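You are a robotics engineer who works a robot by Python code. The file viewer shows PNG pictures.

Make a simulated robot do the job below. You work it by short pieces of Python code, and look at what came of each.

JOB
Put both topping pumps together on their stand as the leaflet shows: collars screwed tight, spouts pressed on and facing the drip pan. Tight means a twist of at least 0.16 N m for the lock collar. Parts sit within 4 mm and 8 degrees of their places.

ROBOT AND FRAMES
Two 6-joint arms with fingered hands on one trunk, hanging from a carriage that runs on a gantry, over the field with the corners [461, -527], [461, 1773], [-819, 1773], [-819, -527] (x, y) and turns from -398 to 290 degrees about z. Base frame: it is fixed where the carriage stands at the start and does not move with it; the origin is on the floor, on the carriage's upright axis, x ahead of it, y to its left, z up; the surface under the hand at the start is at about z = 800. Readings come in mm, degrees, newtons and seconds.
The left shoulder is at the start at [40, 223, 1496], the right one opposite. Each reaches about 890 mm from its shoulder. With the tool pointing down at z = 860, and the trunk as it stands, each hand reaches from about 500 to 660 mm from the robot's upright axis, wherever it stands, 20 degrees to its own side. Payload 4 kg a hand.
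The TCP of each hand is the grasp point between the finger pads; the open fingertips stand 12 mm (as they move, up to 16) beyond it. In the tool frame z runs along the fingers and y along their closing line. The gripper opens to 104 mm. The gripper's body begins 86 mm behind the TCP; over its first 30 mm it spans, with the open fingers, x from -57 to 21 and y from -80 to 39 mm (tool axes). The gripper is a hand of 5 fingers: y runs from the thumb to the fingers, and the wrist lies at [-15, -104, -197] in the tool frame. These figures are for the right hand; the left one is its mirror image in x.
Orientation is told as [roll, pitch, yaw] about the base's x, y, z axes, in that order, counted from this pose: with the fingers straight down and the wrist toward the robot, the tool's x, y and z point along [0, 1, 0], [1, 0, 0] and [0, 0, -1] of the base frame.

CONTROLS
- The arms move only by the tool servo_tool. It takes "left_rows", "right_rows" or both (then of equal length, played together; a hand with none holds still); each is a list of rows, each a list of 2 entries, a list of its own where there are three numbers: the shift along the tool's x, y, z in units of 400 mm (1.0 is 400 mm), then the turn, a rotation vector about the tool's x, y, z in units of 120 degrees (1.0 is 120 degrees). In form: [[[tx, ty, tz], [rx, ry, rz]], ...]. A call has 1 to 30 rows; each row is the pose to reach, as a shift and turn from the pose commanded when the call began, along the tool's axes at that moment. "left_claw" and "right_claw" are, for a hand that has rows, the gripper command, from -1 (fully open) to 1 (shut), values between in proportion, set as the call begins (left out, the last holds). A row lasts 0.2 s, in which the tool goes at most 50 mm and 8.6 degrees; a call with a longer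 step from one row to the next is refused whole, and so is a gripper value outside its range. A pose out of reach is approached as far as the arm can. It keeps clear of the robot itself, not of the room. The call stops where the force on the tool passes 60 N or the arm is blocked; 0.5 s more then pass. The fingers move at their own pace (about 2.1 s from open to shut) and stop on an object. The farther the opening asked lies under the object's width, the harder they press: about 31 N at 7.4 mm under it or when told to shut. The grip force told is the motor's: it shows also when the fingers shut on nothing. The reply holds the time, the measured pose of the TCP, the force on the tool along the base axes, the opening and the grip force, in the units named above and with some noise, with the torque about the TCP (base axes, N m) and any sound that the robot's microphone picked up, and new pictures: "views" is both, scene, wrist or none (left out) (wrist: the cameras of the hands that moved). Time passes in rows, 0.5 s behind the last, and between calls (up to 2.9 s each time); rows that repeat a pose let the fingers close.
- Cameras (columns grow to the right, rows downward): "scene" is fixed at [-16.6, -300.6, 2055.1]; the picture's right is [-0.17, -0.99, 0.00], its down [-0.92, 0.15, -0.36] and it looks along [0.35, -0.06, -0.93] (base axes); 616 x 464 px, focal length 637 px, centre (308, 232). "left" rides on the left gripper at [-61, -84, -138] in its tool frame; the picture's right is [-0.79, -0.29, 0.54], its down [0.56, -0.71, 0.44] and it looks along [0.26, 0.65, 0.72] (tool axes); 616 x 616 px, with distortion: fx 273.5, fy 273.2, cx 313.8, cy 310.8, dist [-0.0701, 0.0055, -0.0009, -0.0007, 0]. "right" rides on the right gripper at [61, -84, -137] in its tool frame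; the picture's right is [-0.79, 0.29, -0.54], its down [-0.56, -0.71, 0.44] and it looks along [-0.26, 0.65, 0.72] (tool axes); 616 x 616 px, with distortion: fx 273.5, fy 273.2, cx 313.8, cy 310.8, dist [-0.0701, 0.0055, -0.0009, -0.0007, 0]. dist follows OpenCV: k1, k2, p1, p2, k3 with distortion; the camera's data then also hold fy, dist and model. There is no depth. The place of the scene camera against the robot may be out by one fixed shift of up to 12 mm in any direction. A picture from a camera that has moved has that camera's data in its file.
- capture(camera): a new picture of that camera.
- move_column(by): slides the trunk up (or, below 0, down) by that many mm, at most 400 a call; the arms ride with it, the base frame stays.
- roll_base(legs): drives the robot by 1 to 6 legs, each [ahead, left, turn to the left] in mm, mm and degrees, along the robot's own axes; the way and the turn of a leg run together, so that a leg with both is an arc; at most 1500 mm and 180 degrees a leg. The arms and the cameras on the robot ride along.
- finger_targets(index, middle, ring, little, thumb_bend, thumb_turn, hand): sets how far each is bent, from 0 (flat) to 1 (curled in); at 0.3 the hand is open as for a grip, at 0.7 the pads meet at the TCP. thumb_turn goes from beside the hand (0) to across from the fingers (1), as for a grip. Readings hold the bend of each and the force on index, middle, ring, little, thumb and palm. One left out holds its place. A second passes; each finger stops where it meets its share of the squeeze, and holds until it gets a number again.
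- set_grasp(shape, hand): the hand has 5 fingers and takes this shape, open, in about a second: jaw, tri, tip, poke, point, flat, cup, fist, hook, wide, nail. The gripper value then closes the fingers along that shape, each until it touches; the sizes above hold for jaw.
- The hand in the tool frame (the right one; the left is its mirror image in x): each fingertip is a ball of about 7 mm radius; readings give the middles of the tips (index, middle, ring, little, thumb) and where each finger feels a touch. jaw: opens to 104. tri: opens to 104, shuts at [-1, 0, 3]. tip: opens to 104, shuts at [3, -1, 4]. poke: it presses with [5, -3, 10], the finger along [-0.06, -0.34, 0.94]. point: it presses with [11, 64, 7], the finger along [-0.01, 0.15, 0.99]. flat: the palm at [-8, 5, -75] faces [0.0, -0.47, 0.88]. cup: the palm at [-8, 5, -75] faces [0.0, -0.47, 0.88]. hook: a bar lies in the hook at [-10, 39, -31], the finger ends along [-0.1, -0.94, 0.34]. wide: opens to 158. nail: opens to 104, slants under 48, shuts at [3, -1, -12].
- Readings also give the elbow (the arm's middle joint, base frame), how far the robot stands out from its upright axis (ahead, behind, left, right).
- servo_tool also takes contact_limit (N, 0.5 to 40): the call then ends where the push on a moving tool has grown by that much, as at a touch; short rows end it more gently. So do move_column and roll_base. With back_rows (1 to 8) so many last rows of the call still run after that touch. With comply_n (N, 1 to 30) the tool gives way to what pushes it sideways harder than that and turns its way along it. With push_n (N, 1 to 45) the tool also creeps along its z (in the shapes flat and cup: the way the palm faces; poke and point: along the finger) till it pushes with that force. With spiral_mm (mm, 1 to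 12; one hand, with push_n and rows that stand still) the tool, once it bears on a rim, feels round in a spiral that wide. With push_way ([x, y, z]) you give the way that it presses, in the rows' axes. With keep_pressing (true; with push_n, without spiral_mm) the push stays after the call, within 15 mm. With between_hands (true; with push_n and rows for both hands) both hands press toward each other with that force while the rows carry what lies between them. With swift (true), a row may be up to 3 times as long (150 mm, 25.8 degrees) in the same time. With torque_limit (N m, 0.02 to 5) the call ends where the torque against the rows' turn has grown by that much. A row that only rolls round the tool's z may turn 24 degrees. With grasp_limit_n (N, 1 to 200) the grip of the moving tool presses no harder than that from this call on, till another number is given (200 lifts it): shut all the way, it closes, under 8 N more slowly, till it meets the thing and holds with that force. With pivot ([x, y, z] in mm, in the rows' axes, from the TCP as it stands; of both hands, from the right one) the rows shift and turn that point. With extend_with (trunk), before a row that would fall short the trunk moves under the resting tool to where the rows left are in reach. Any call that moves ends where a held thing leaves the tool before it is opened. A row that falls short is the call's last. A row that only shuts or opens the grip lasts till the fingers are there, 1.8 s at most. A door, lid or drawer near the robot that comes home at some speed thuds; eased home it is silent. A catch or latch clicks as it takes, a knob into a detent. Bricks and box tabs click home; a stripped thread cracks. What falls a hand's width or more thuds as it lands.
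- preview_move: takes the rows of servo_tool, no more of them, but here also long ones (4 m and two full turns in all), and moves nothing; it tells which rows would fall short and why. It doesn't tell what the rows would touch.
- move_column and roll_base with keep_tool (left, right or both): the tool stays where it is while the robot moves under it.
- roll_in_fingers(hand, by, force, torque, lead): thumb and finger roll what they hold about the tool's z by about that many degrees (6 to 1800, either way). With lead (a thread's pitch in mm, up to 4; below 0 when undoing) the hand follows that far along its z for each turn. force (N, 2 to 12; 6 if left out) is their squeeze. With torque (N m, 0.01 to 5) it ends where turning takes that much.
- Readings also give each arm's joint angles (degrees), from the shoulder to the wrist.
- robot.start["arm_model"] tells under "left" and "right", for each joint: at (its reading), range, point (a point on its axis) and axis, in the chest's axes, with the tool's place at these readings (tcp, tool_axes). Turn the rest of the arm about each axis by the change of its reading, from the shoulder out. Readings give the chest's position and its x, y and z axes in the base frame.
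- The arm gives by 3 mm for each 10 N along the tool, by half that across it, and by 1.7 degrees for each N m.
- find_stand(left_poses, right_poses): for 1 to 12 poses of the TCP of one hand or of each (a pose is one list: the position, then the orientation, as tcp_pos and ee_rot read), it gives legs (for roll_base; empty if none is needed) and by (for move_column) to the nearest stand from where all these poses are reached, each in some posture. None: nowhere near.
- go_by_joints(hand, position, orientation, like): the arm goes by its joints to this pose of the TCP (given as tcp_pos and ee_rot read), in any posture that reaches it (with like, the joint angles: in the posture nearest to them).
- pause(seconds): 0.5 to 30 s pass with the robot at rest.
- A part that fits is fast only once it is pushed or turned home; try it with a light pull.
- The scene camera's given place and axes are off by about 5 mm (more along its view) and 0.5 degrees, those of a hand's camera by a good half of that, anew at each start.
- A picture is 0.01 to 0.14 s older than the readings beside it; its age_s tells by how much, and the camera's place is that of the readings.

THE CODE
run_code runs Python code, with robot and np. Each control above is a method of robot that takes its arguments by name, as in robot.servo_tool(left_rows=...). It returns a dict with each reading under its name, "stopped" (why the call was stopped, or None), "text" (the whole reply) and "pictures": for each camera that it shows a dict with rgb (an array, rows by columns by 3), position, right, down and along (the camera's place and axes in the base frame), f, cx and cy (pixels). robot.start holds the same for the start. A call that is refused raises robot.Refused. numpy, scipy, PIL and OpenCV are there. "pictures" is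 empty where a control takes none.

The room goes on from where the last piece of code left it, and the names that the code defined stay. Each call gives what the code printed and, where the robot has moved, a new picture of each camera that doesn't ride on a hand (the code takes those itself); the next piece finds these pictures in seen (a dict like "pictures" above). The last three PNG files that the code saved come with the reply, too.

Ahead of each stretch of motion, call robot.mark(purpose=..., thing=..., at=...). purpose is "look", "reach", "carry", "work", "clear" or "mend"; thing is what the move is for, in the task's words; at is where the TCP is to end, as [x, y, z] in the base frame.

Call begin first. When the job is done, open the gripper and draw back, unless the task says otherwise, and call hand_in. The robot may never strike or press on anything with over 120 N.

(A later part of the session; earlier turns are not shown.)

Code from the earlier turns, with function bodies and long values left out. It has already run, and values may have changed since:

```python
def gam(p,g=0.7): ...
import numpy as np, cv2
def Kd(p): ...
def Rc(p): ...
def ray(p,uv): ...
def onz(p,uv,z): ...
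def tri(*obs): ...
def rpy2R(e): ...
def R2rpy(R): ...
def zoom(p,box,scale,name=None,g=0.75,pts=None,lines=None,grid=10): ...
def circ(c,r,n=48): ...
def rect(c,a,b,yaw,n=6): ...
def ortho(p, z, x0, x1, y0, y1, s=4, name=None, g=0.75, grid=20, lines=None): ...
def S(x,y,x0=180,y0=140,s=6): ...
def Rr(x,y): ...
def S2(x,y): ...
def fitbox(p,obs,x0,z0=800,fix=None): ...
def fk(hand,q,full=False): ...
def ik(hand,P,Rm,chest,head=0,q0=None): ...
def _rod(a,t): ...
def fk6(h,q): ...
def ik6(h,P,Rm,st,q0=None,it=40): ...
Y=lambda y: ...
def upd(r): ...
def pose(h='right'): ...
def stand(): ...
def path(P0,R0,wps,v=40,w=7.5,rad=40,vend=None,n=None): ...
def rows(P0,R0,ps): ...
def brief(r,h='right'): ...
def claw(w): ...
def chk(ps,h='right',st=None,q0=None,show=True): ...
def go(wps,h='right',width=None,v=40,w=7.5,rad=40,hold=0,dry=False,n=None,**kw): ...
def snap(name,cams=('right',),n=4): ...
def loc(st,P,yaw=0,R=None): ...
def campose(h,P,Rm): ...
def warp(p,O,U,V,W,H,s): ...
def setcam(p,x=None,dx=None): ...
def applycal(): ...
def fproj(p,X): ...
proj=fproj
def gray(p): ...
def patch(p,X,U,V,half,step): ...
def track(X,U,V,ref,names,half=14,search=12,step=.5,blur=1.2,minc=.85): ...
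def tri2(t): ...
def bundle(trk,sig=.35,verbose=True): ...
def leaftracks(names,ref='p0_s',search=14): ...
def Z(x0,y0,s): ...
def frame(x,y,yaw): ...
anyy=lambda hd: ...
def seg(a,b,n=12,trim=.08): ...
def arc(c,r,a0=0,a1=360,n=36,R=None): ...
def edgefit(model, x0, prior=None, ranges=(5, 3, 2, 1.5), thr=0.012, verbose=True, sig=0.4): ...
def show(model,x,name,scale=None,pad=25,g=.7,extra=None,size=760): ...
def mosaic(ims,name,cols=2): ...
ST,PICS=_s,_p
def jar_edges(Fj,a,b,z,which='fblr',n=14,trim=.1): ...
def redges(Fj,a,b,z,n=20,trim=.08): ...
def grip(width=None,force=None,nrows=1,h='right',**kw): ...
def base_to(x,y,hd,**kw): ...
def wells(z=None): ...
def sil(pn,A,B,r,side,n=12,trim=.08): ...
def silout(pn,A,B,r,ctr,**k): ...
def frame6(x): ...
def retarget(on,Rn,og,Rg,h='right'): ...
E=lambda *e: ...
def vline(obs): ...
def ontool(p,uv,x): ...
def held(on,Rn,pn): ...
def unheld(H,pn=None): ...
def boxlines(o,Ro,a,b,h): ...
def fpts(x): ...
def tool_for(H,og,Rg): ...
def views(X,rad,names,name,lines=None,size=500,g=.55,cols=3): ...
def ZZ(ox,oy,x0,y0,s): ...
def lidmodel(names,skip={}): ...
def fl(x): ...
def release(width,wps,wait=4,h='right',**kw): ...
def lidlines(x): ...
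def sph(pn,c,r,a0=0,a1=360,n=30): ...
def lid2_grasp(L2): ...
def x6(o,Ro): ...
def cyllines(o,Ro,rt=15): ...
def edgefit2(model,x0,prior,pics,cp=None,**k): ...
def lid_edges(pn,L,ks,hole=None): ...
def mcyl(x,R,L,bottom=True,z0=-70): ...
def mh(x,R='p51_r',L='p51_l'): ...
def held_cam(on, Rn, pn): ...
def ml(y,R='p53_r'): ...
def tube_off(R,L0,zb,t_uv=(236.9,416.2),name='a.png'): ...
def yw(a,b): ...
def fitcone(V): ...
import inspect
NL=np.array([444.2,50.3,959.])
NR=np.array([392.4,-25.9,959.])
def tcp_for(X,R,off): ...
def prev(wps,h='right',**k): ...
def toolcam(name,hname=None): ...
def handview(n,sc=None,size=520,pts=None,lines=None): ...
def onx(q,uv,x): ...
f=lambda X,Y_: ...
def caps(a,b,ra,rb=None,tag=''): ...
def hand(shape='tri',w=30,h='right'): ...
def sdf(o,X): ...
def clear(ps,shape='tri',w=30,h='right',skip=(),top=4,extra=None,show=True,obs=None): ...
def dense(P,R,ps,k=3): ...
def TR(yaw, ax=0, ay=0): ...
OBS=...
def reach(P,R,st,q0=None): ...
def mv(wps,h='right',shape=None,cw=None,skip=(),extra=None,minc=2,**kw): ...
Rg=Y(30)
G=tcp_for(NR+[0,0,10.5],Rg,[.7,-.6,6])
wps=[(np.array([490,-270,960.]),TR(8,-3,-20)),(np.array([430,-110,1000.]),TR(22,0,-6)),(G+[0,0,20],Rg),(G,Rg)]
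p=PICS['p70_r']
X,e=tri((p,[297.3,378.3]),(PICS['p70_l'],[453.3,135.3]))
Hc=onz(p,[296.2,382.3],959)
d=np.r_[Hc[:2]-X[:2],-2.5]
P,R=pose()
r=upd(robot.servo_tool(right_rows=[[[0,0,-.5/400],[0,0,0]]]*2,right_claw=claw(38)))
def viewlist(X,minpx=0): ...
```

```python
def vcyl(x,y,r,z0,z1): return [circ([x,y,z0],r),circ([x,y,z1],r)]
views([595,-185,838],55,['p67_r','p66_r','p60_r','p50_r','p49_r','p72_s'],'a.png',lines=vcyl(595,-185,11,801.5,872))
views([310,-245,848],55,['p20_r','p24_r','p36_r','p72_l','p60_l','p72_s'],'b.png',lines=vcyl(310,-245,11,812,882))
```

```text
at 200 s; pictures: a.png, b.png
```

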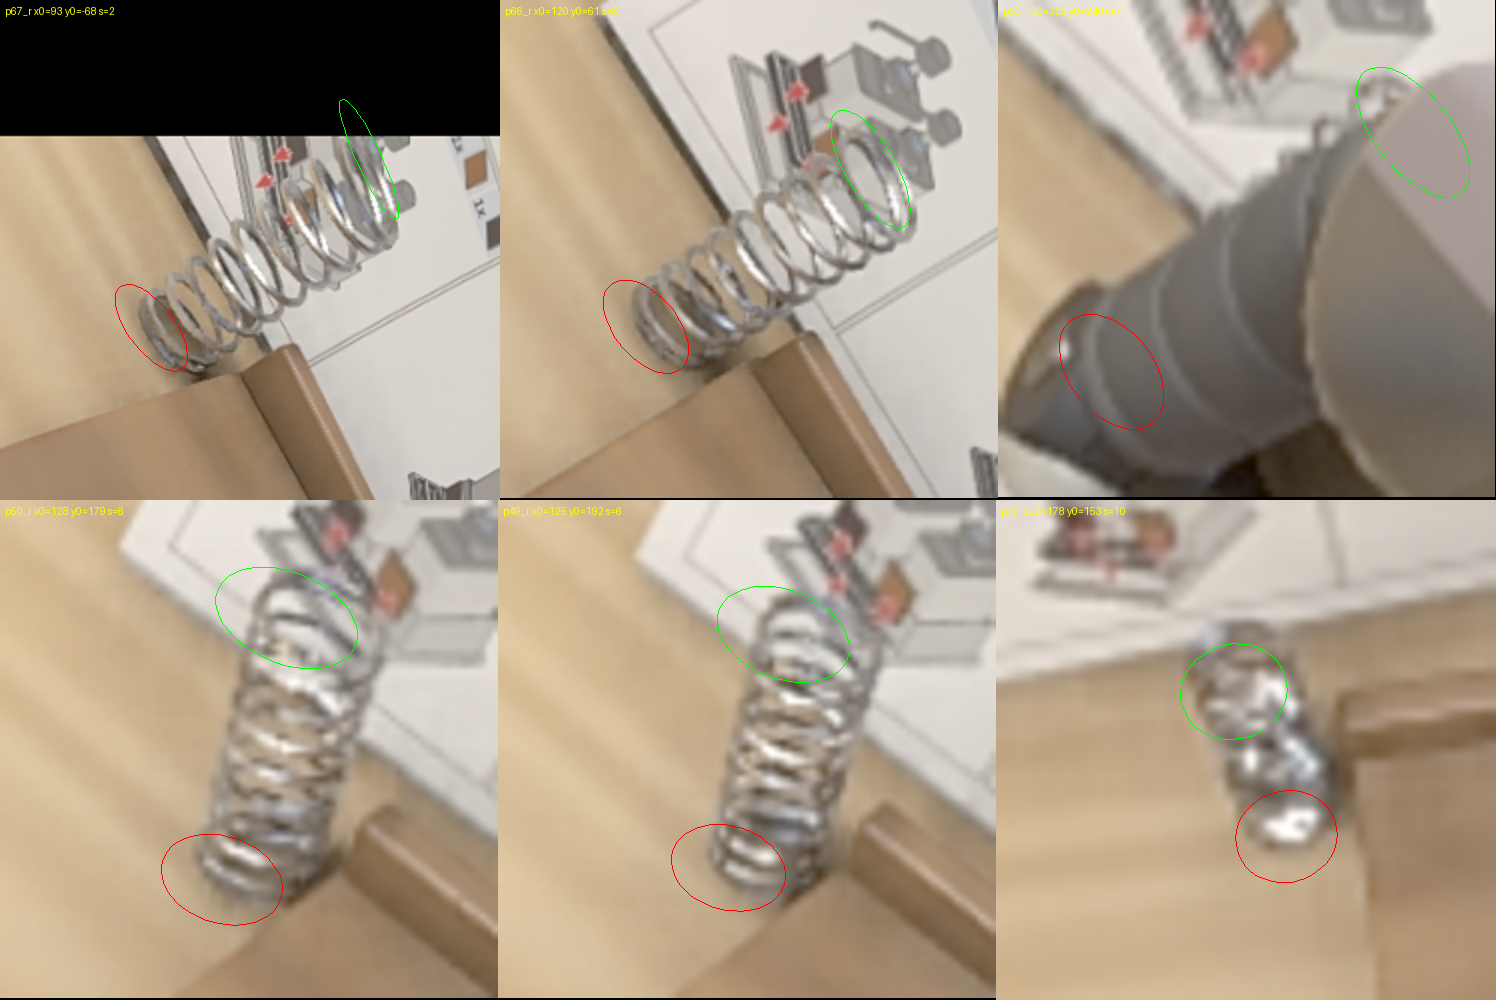

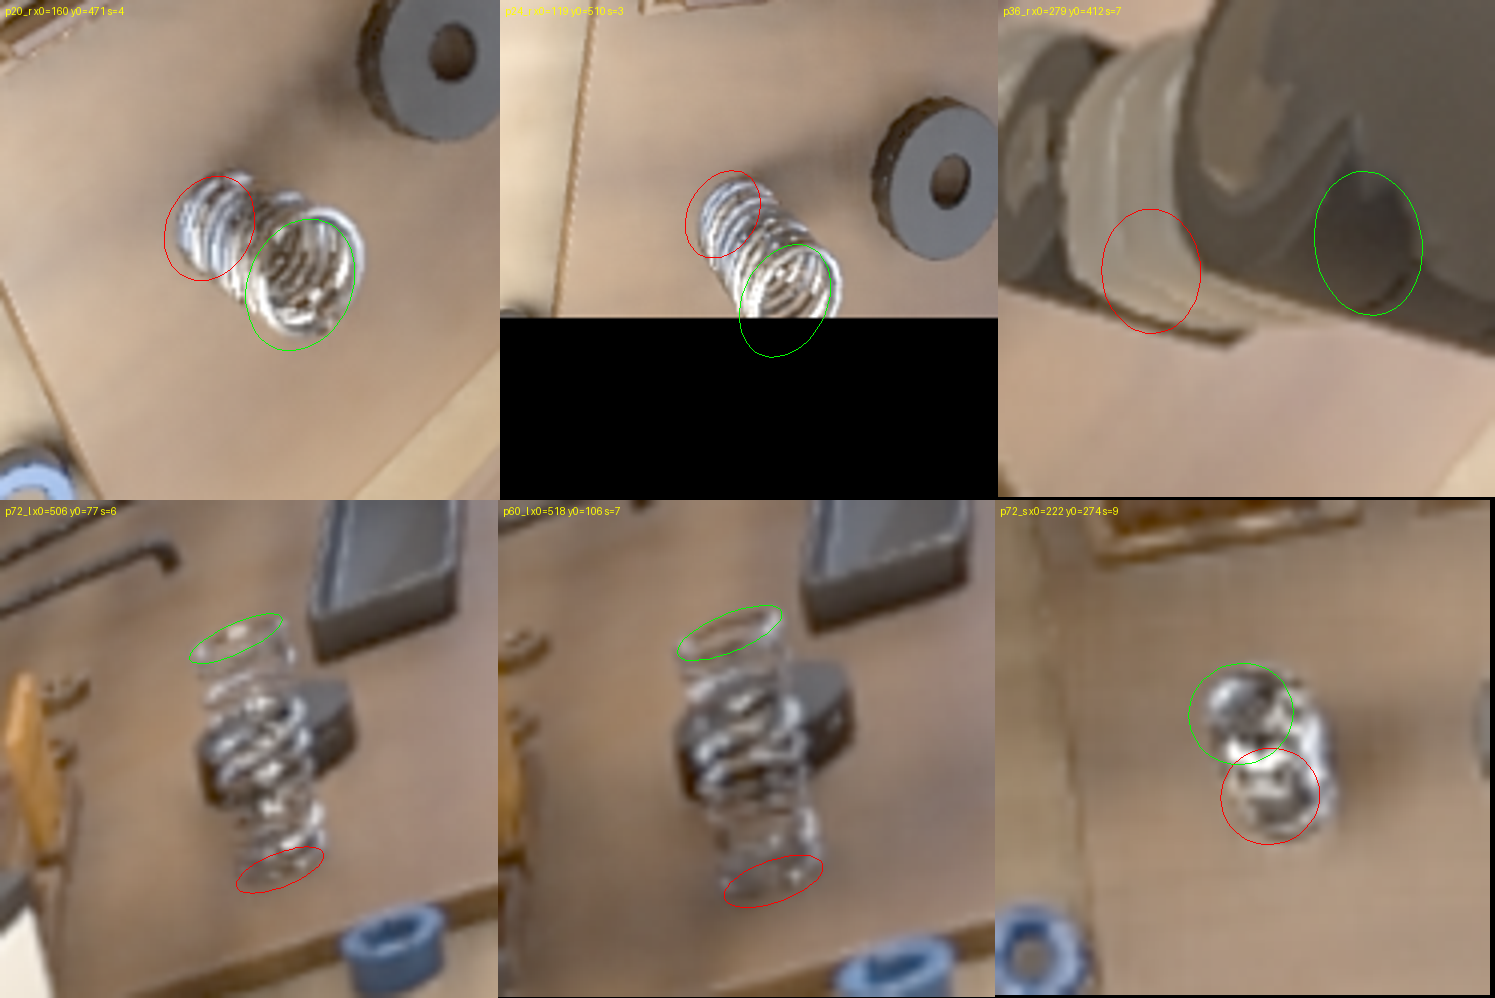

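```python
h=-.5
t2=tri((PICS['p66_r'],[244.7+h,120+h]),(PICS['p50_r'],[181.3+h,198.7+h]),(PICS['p72_s'],[202.9+h,169.8+h])); b2=tri((PICS['p66_r'],[177.3+h,170.3+h]),(PICS['p50_r'],[171+h,239+h]),(PICS['p72_s'],[207.4+h,183.8+h]))
t1=tri((PICS['p20_r'],[237.3+h,538.8+h]),(PICS['p60_l'],[551.3+h,125.6+h])); b1=tri((PICS['p20_r'],[215+h,526.8+h]),(PICS['p60_l'],[556.6+h,160.3+h]))
print(t2,b2,t1,b1)
S2=(t2[0]+b2[0])/2; S1=(t1[0]+b1[0])/2
views(S2,50,['p67_r','p66_r','p50_r'],'a.png',lines=vcyl(S2[0],S2[1],10.8,801.5,t2[0][2]),size=600)
views(S1,50,['p20_r','p60_l','p72_s'],'b.png',lines=vcyl(S1[0],S1[1],10.8,812.5,t1[0][2]),size=600)
```

```text
(array([ 602.1, -186.3,  868.5]), [1.95, 0.6, 0.59]) (array([ 601.7, -186.9,  802.6]), [1.18, 1.01, 0.26]) (array([ 310. , -247.7,  879.5]), [0.05, 0.03]) (array([ 310.3, -247.1,  811.9]), [0.9, 0.6])
at 200 s; pictures: a.png, b.png
```

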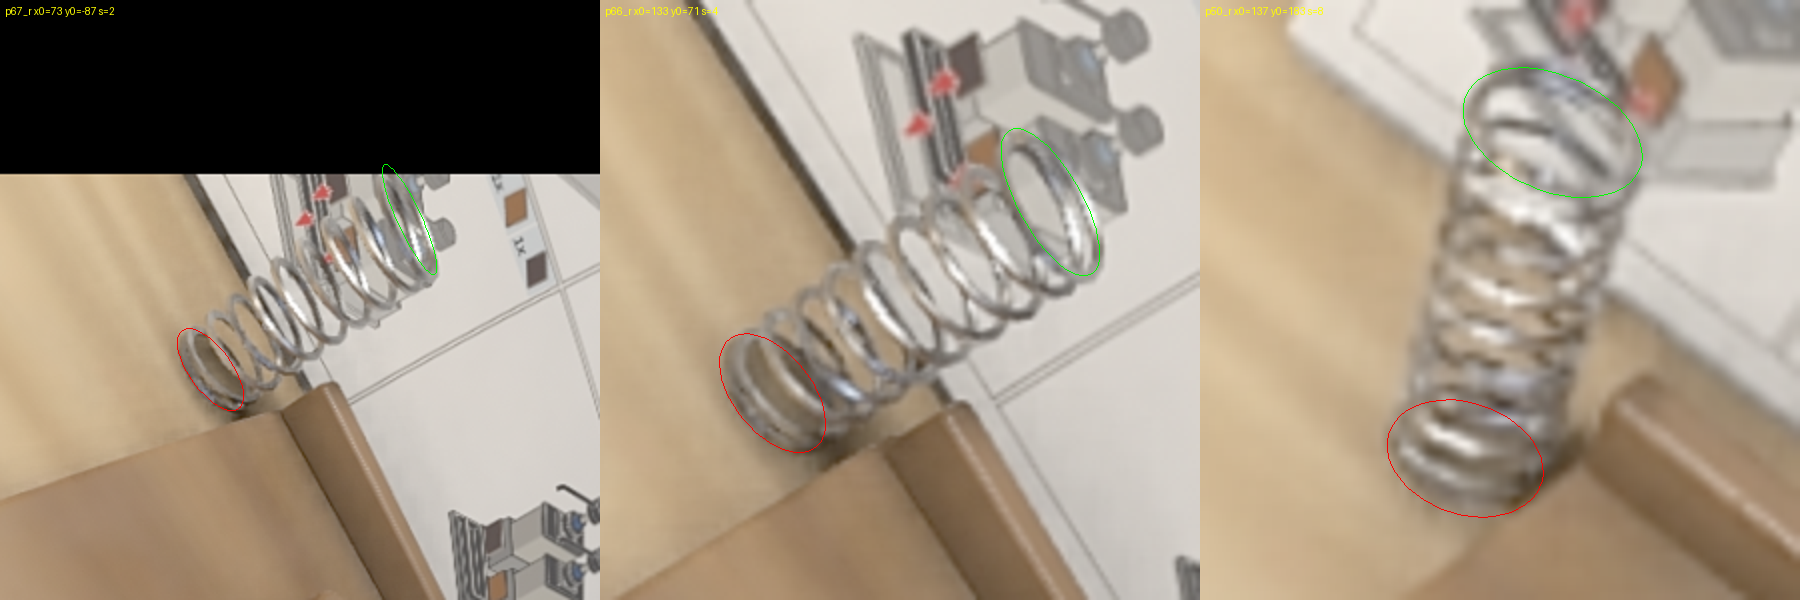

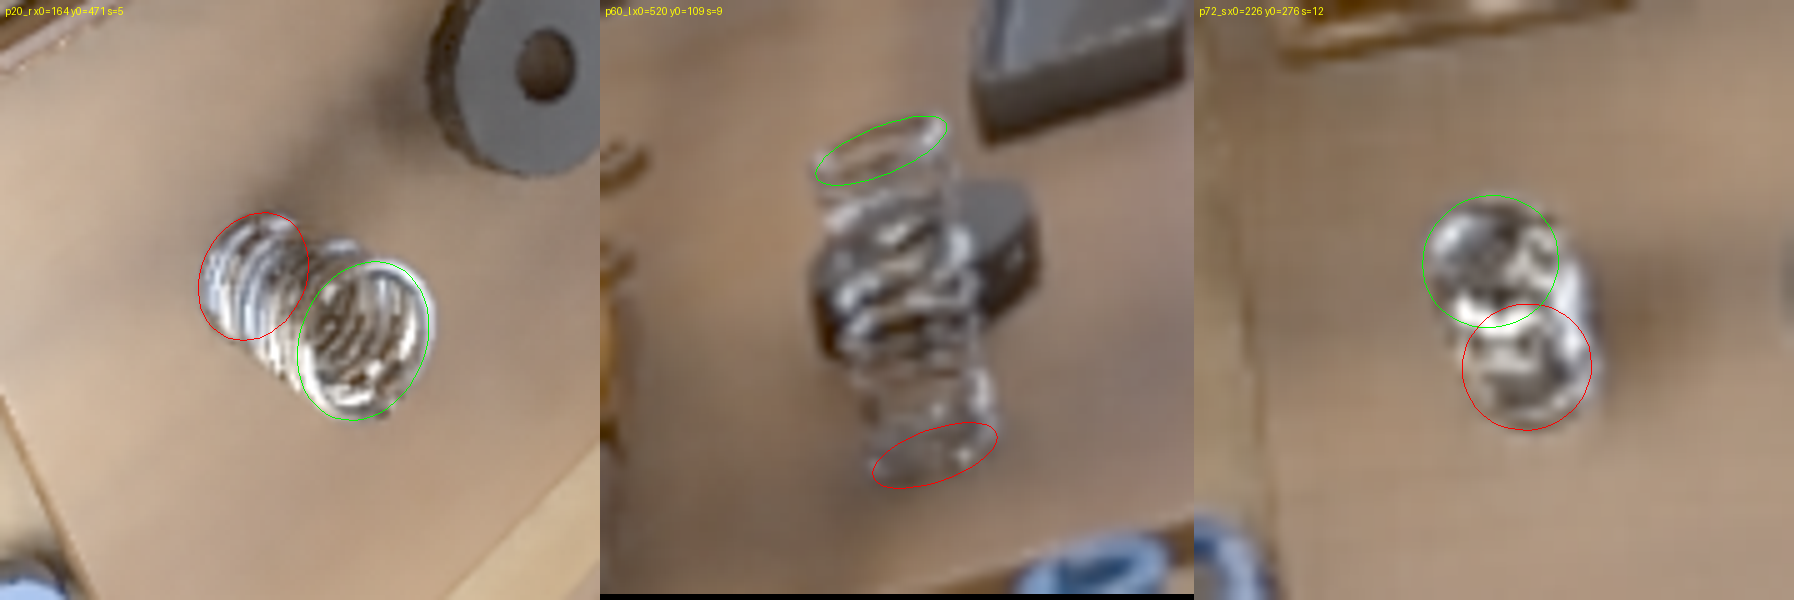

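```python
OBS['spring1']=('cyl',310.1,-247.4,11,812,879.5); OBS['spring2']=('cyl',602,-186.6,11,801,869)
P,R=pose(); Rs=Y(18); Gs=tcp_for([602,-186.6,861],Rs,[-2,-.5,3.7]); print(Gs)
robot.mark(purpose='reach',thing='first spring',at=list(Gs))
r=mv([(P+[10,-8,22],R),(np.array([520,-125,975.]),Y(22)),(Gs+[0,0,42],Rs)],width=42,skip=('neckR',))
snap('p73',('right',))
views([602,-186.6,840],60,['p73_r'],'a.png',lines=vcyl(602,-186.6,11,801.5,869),size=900)
```

```text
[ 601.9 -184.5  864.7]
chk right rows 9 err 0.0 margin (22, 0) qend [ 14.4  22.8  71.2  26.3 -50.2  -7.1] elbow ymin -238.0 xmax 192.0 zmin 1109.0
clear [(28.4, 'jarR', 'middletip', 0), (31.1, 'spring2', 'thumbtip', 26), (41.5, 'neckL', 'index', 0), (42.8, 'jarL', 'indextip', 0)]
t=201.9 right pos [601.7, -185.4, 906.9] rot [-0.1, 0.2, 18.0] F [-0.1, -0.8, -0.7] T [0.0, 0.02, 0.0] w 40.4 g 0.0 ff [0.1, 0.1, 0.0, 0.0, 0.1, 0.1]
   right joints allow a turn about the tool's z of : [110.0, -50.0]
at 202 s; pictures: scene, a.png
```

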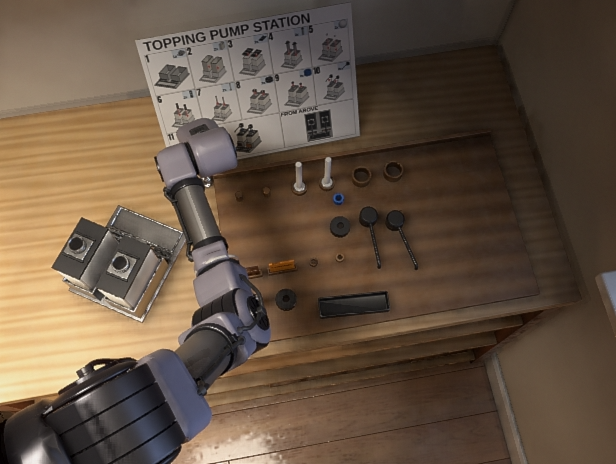

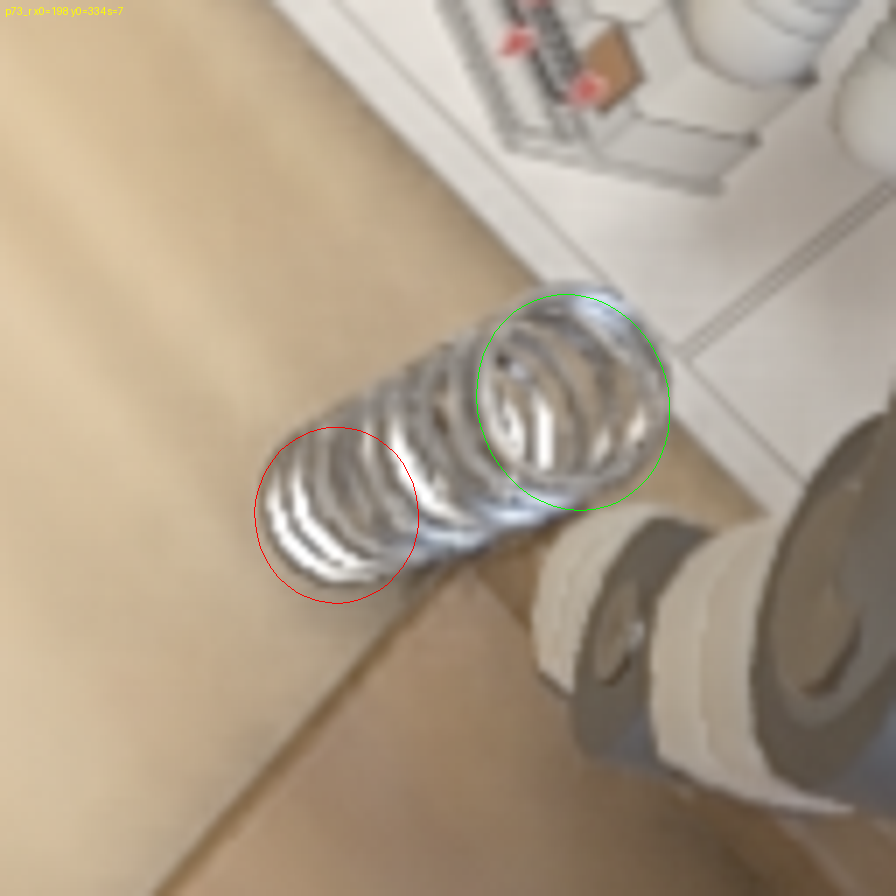

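```python
X=onz(PICS['p73_r'],[198+575/7-.5,334+391/7-.5],868.5); print(X)
OBS['spring2']=('cyl',X[0],X[1],11,801,869)
Gs=tcp_for([X[0],X[1],861],Rs,[-2,-.7,3.7])
r=mv([(Gs+[0,0,20],Rs),(Gs,Rs)],v=18,rad=8)
snap('p74',('right',))
P,R=pose(); c=P+R@[-2,-.7,0]
views([602,-186.6,850],45,['p74_r'],'a.png',lines=vcyl(c[0],c[1],11,801.5,869),size=900)
```

```text
[ 602.9 -186.   868.5]
chk right rows 4 err 0.0 margin (40, 3) qend [ 17.3  20.5  60.4  27.4 -43.  -12.3] elbow ymin -222.0 xmax 203.0 zmin 1153.0
clear [(8.4, 'spring2', 'thumbtip', 8), (31.9, 'leaflet', 'middle', 11), (33.3, 'lip', 'middletip', 11), (43.4, 'board', 'thumbtip', 11)]
t=203.2 right pos [602.6, -184.2, 864.6] rot [-0.1, 0.2, 18.0] F [-0.5, -0.3, 0.0] T [0.02, -0.02, 0.01] w 40.4 g 0.1 ff [0.1, 0.0, 0.0, 0.0, 0.0, 0.0]
   right joints allow a turn about the tool's z of : [90.0, -40.0]
at 203 s; pictures: scene, a.png
```

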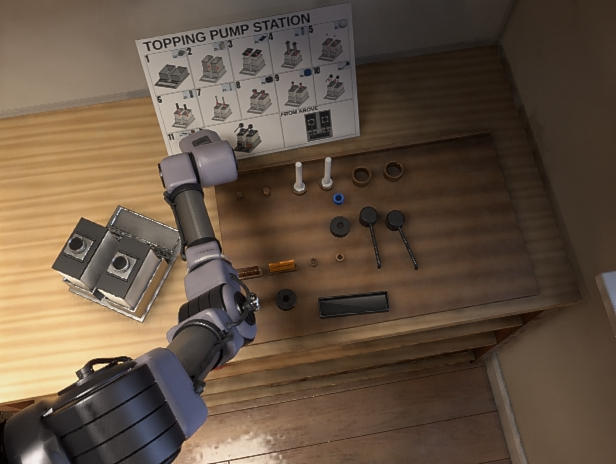

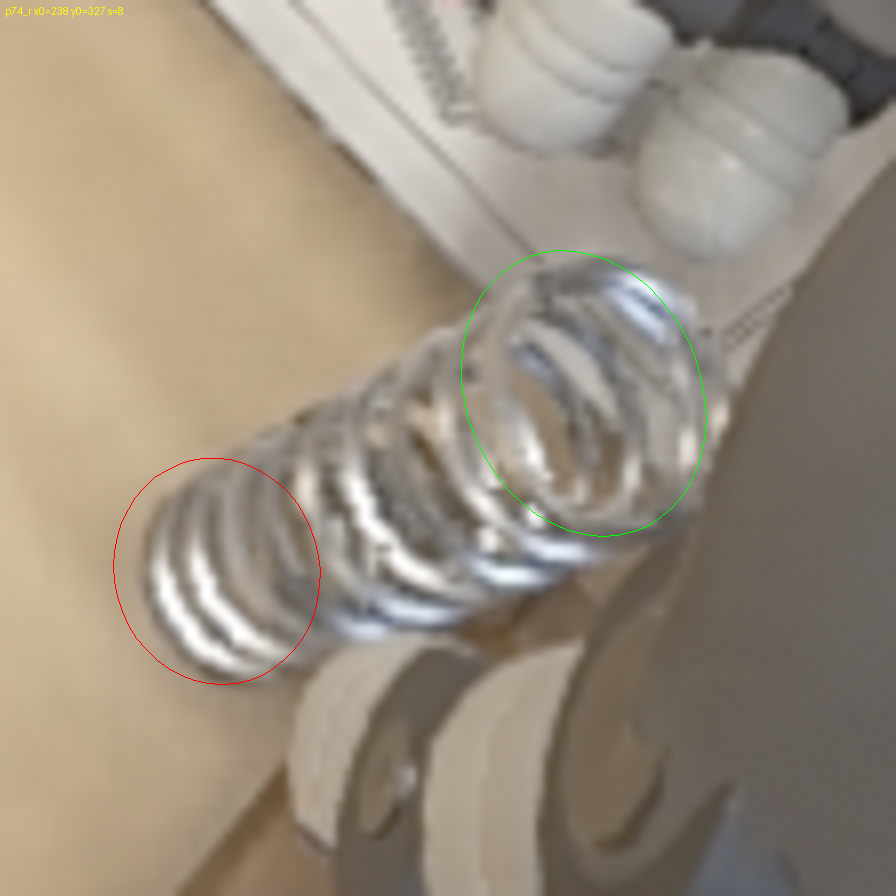

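```python
X=onz(PICS['p74_r'],[238+604/8-.5,327+396/8-.5],869); d=R.T@(X-c); d[2]=0; print(X,d)
r=upd(robot.servo_tool(right_rows=[[list(d/400),[0,0,0]]]*7,right_claw=1.0,grasp_limit_n=7)); brief(r); print(r['right_fingertips'])
snap('p75',('right',))
P,R=pose(); c=P+R@[-2,-.7,0]
views([602,-186.6,850],45,['p75_r'],'a.png',lines=vcyl(c[0],c[1],11,801.5,869),size=900)
```

```text
[ 603.3 -187.6  869. ] [-1.5  0.3  0. ]
t=205.0 right pos [603.1, -185.0, 864.7] rot [-0.1, 0.2, 18.0] F [0.4, -0.2, -0.2] T [-0.02, -0.02, 0.01] w 12.9 g 5.1 ff [2.0, 3.0, 0.0, 0.0, 5.0, 0.0]
   left_mean force : [0.1, -0.12, 0.05]
   right_mean force : [0.24, -0.38, 0.33]
   right_touch : [[4.8, 7.2, 4.0], [-9.0, 7.7, 3.7], None, None, [-2.6, -11.7, 2.5]]
   right joints allow a turn about the tool's z of : [90.0, -40.0]
[[6.2, 12.0, 3.5], [-9.7, 13.1, 4.3], [-26.0, -7.1, -59.6], [-42.6, -10.1, -65.4], [-0.6, -18.4, 3.4]]
at 205 s; pictures: scene, a.png
```

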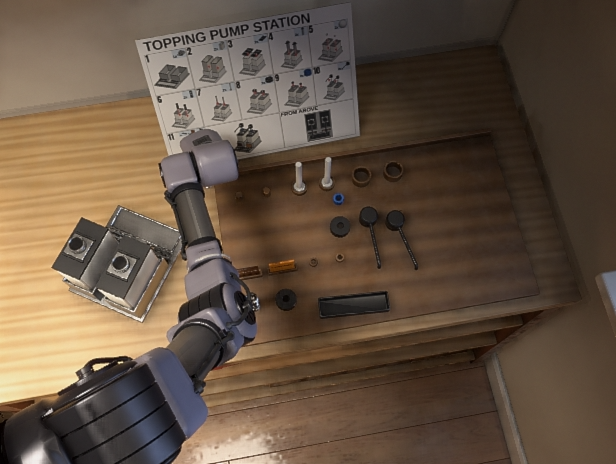

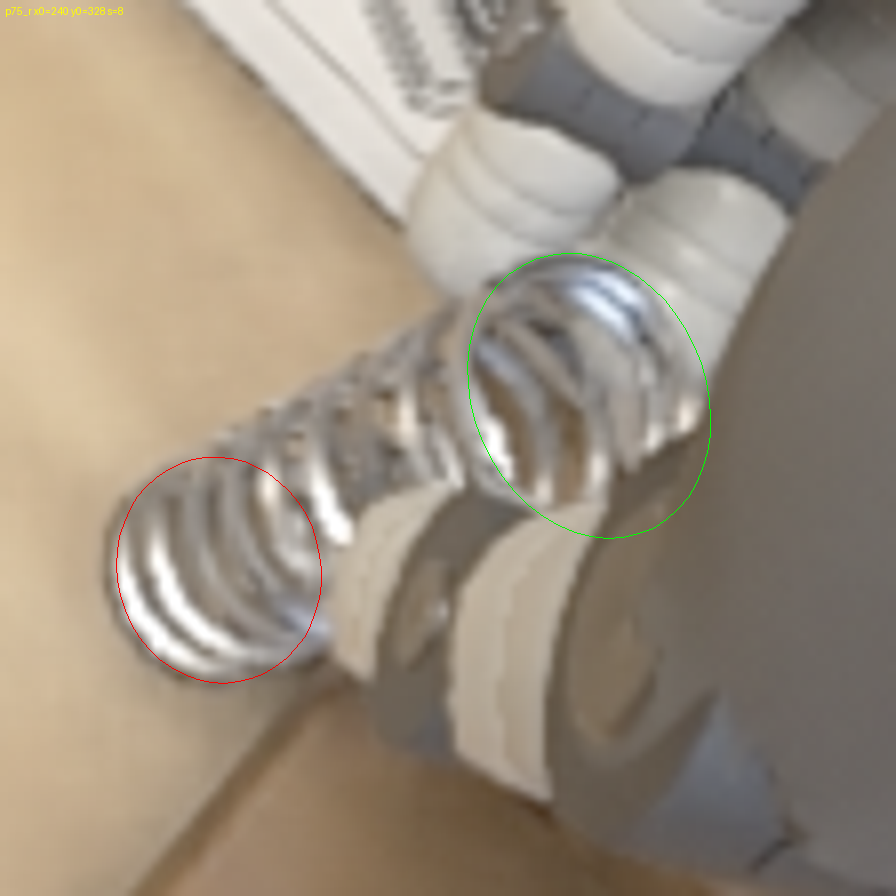

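```python
P,R=pose(); sb=np.array([-1.3,-.7,63.2])
spx=caps([-1.5,-.7,8],[-1.3,-.7,53],11,11,'spring')
Rg=Y(52); G=tcp_for(NL+[0,0,6],Rg,sb); print(G)
del OBS['spring2']
robot.mark(purpose='carry',thing='first spring',at=list(G+[0,0,-55]))
r=mv([(P+[0,3,50],R),(np.array([540,-70,1030.]),Y(38)),(G+[0,0,14],Rg),(G,Rg)],extra=spx,minc=0,skip=('table',))
snap('p76',('right','left'))
P,R=pose(); b=P+R@sb
mosaic([zoom(PICS['p76_r'],(220,340,340,450),6,lines=[circ(NL,12.6),circ(b,11)]),zoom(PICS['p76_l'],(360,125,460,235),6.5,lines=[circ(NL,12.6),circ(b,11)])],'a.png')
```

```text
[ 443.6   51.7 1028.2]
chk right rows 12 err 0.0 margin (15, 10) qend [  6.4  -7.8 113.5  11.7 -88.4 -30.6] elbow ymin -227.0 xmax 199.0 zmin 1117.0
clear [(5.2, 'neckL', 'spring', 35), (5.7, 'board', 'spring', 0), (6.3, 'lip', 'spring', 0), (24.2, 'jarL', 'spring', 35)]
t=207.8 right pos [443.8, 50.6, 1026.8] rot [-0.3, -0.1, 51.9] F [0.0, 0.8, -0.9] T [0.03, -0.02, 0.0] w 15.4 g 6.5 ff [3.1, 3.1, 0.1, 0.0, 5.9, 0.0]
   right_touch : [[5.1, 7.0, 3.5], [-9.0, 7.7, 4.2], None, None, [-1.0, -12.4, 3.3]]
   right joints allow a turn about the tool's z of : [10.0, -60.0]
at 208 s; pictures: scene, a.png
```

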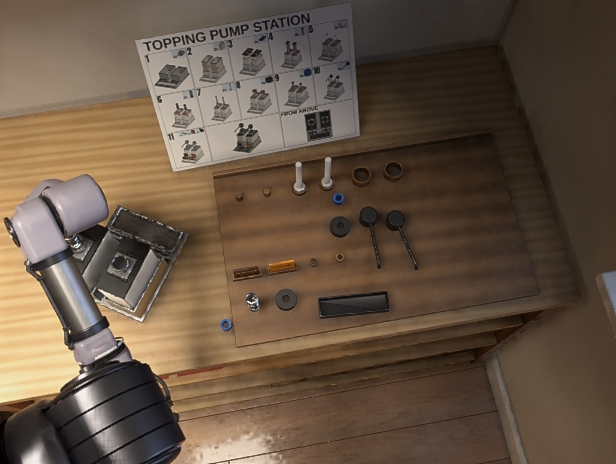

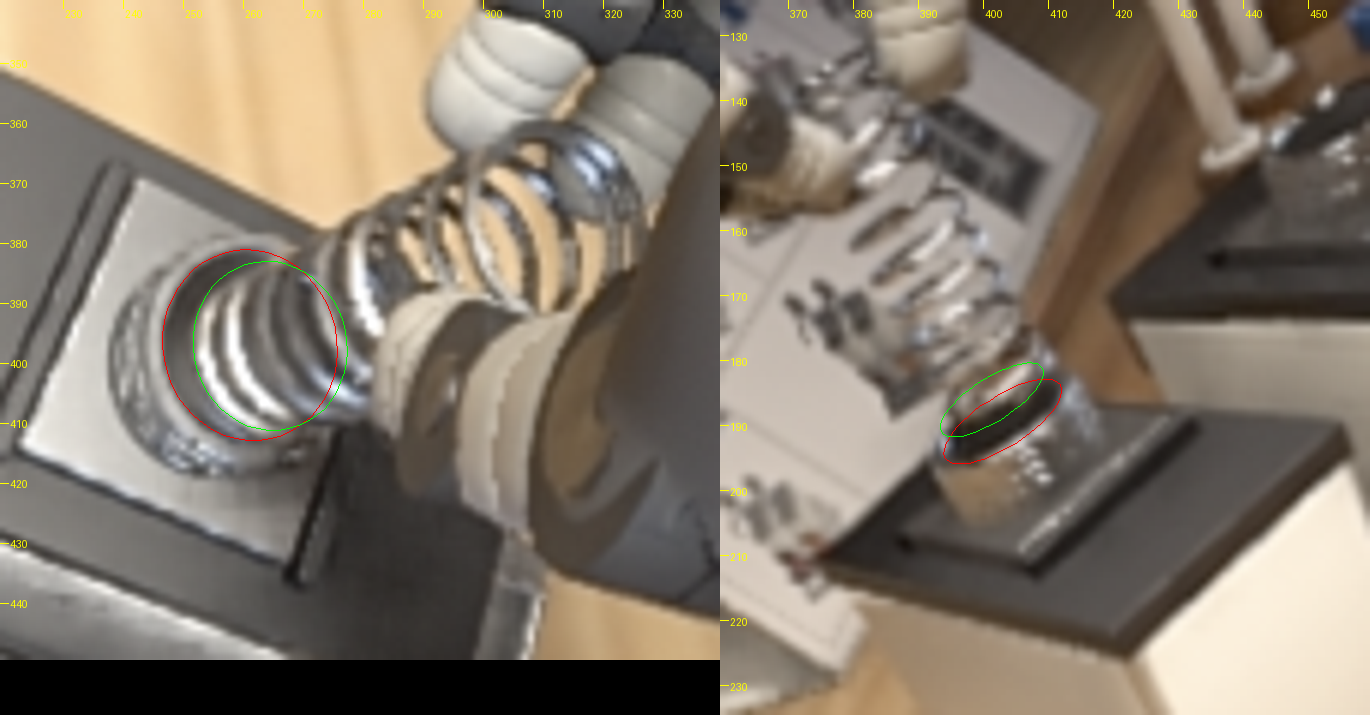

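```python
print(b-NL)
d=NL-b; d[2]=0
ps=[(P+d+[0,0,-2],R)]+[(P+d+[0,0,-z],R) for z in (6,12,20,28,36,44,50,53.5)]
r=upd(robot.servo_tool(right_rows=rows(P,R,ps),contact_limit=3)); brief(r)
snap('p77',('right','left'))
mosaic([zoom(PICS['p77_r'],(240,330,360,440),6,lines=[circ(NL,12.6)]),zoom(PICS['p77_l'],(360,125,460,235),6.5,lines=[circ(NL,12.6)])],'a.png')
```

```text
[ 0.5 -1.2  4.6]
t=210.7 right pos [444.0, 53.7, 975.0] rot [-0.3, -0.1, 51.9] F [0.7, 0.2, 0.8] T [0.0, -0.01, -0.03] w 14.6 g 7.3 ff [2.8, 3.8, 0.0, 0.0, 6.5, 0.0]
   right_touch : [[4.8, 7.3, 3.8], [-8.5, 9.0, 4.3], None, None, [-2.5, -12.5, 1.7]]
   right joints allow a turn about the tool's z of : [10.0, -70.0]
at 211 s; pictures: scene, a.png
```

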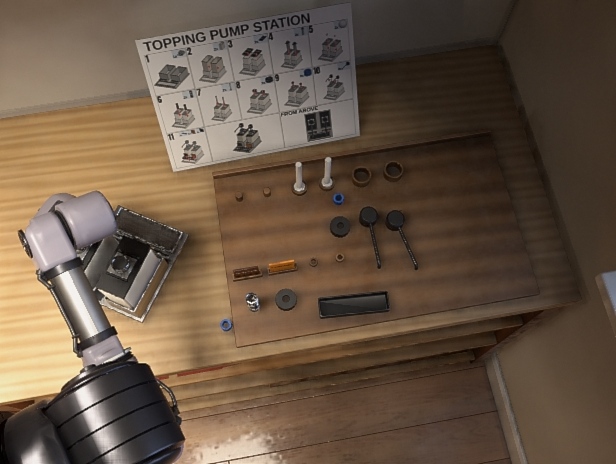

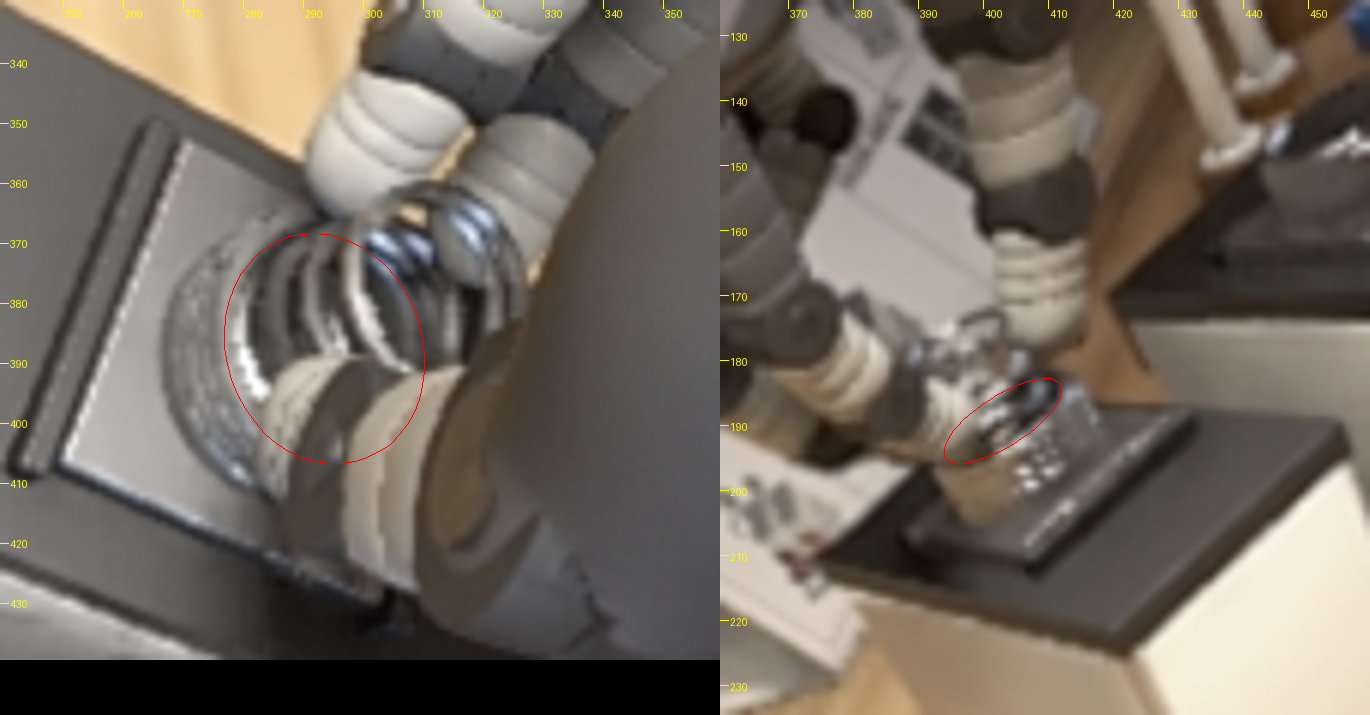

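```python
P,R=pose()
robot.mark(purpose='clear',thing='first spring',at=list(P+[0,0,25]))
r=release(41,[(P+[0,0,25],R)],wait=3)
snap('p78',('right',))
zoom(PICS['p78_r'],(240,330,360,440),6,'a.png',g=.6)
Rs=Y(5); Gs=tcp_for([310.1,-247.4,871.5],Rs,[-1.6,-.9,3.7]); print(Gs)
P,R=pose()
ps=mv([(np.array([400,-90,1000.]),Y(30)),(np.array([325,-215,960.]),Y(10)),(Gs+[0,0,40],Rs)],dry=True)
```

```text
chk right rows 6 err 0.0 margin (15, 4) qend [  4.9  -7.8 109.9  11.7 -83.1 -31.9] elbow ymin -78.0 xmax 85.0 zmin 1114.0
t=213.6 right pos [443.5, 54.2, 997.7] rot [-0.3, -0.1, 51.9] F [0.4, 0.5, -0.8] T [0.02, -0.03, 0.0] w 41.0 g 0.1 ff [0.0, 0.0, 0.0, 0.0, 0.0, 0.1]
   right joints allow a turn about the tool's z of : [10.0, -70.0]
[ 310.9 -245.7  875.2]
chk right rows 11 err 0.0 margin (17, 6) qend [-45.7  33.4 115.7  -4.7 -37.4  48.7] elbow ymin -384.0 xmax 76.0 zmin 1108.0
clear [(27.8, 'neckL', 'indextip', 2), (28.9, 'spring1', 'thumbtip', 32), (29.0, 'neckR', 'thumbtip', 5), (44.1, 'jarR', 'indextip', 14)]
at 214 s; pictures: scene, a.png
```

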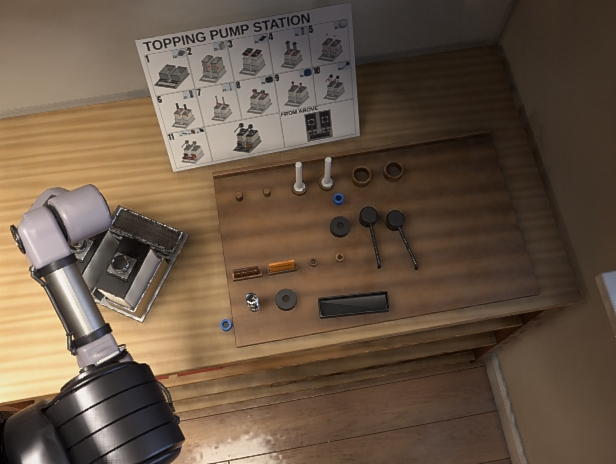

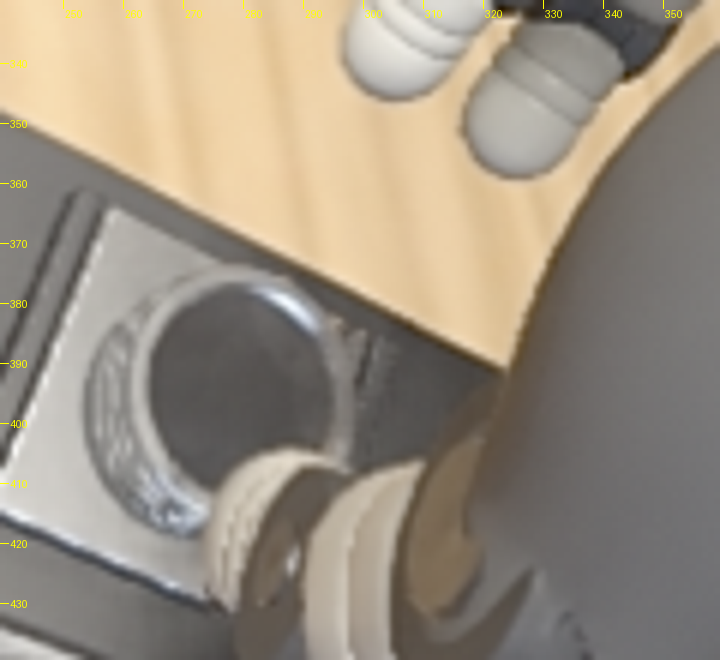

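```python
robot.mark(purpose='reach',thing='second spring',at=list(Gs))
r=mv([(np.array([400,-90,1000.]),Y(30)),(np.array([325,-215,960.]),Y(10)),(Gs+[0,0,30],Rs)])
snap('p79',('right','left'))
views([310.1,-247.4,850],55,['p79_r','p79_l'],'a.png',lines=vcyl(310.1,-247.4,11,812,879.5),size=800)
```

```text
chk right rows 11 err 0.0 margin (16, 5) qend [-44.5  31.6 113.9  -4.4 -36.5  46.5] elbow ymin -380.0 xmax 76.0 zmin 1108.0
clear [(20.2, 'spring1', 'thumbtip', 32), (27.8, 'neckL', 'indextip', 2), (29.0, 'neckR', 'thumbtip', 5), (44.2, 'jarR', 'indextip', 13)]
t=216.1 right pos [310.8, -247.0, 905.7] rot [0.3, 0.3, 5.1] F [0.5, 0.0, 0.0] T [0.02, -0.03, 0.0] w 41.0 g 0.1 ff [0.1, 0.0, 0.0, 0.0, 0.0, 0.0]
   right joints allow a turn about the tool's z of : [120.0, -150.0]
at 216 s; pictures: scene, a.png
```

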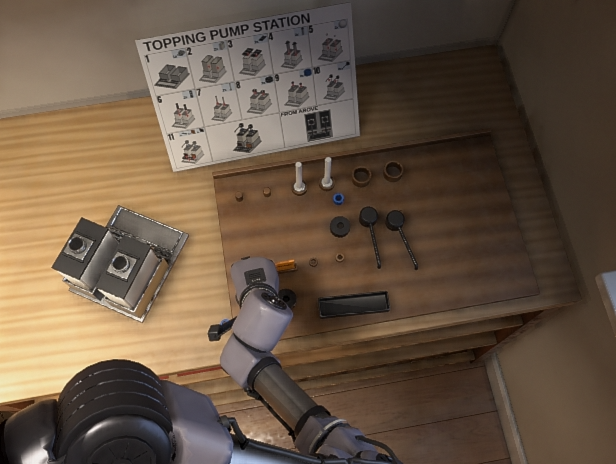

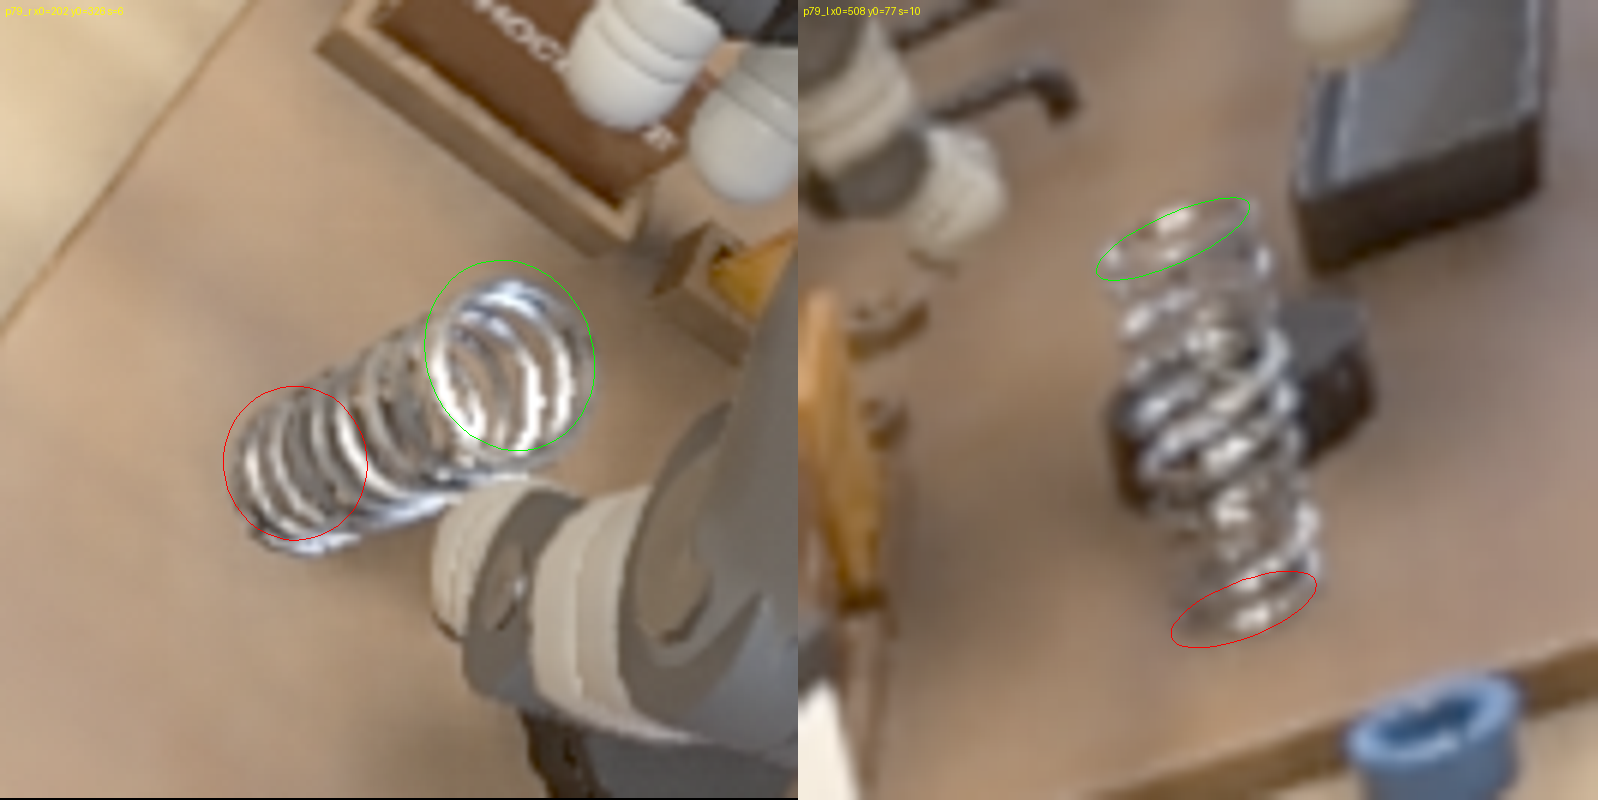

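```python
X=onz(PICS['p79_r'],[202+514/6-.5,326+371/6-.5],879.3); print(X)
OBS['spring1']=('cyl',X[0],X[1],11,812,879.5)
Gs=tcp_for([X[0],X[1],871.5],Rs,[-1.6,-.9,3.7])
r=mv([(Gs+[0,0,18],Rs),(Gs,Rs)],v=18,rad=8)
snap('p80',('right',))
P,R=pose(); c=P+R@[-1.6,-.9,0]
views([310,-247,860],45,['p80_r'],'a.png',lines=vcyl(c[0],c[1],11,812,879.5),size=900)
```

```text
[ 308.5 -248.6  879.3]
chk right rows 4 err 0.0 margin (22, 0) qend [-41.5  27.3 108.   -4.  -33.1  41.8] elbow ymin -366.0 xmax -67.0 zmin 1204.0
clear [(8.4, 'spring1', 'thumbtip', 7), (31.0, 'labB', 'middle', 11), (42.4, 'labO', 'middle', 11), (52.3, 'board', 'indextip', 11)]
t=217.2 right pos [309.9, -248.7, 876.3] rot [0.0, -0.3, 4.8] F [0.7, 0.1, -0.5] T [0.02, 0.02, -0.01] w 41.0 g 0.0 ff [0.0, 0.1, 0.0, 0.1, 0.1, 0.1]
   right joints allow a turn about the tool's z of : [130.0, -160.0]
at 217 s; pictures: scene, a.png
```

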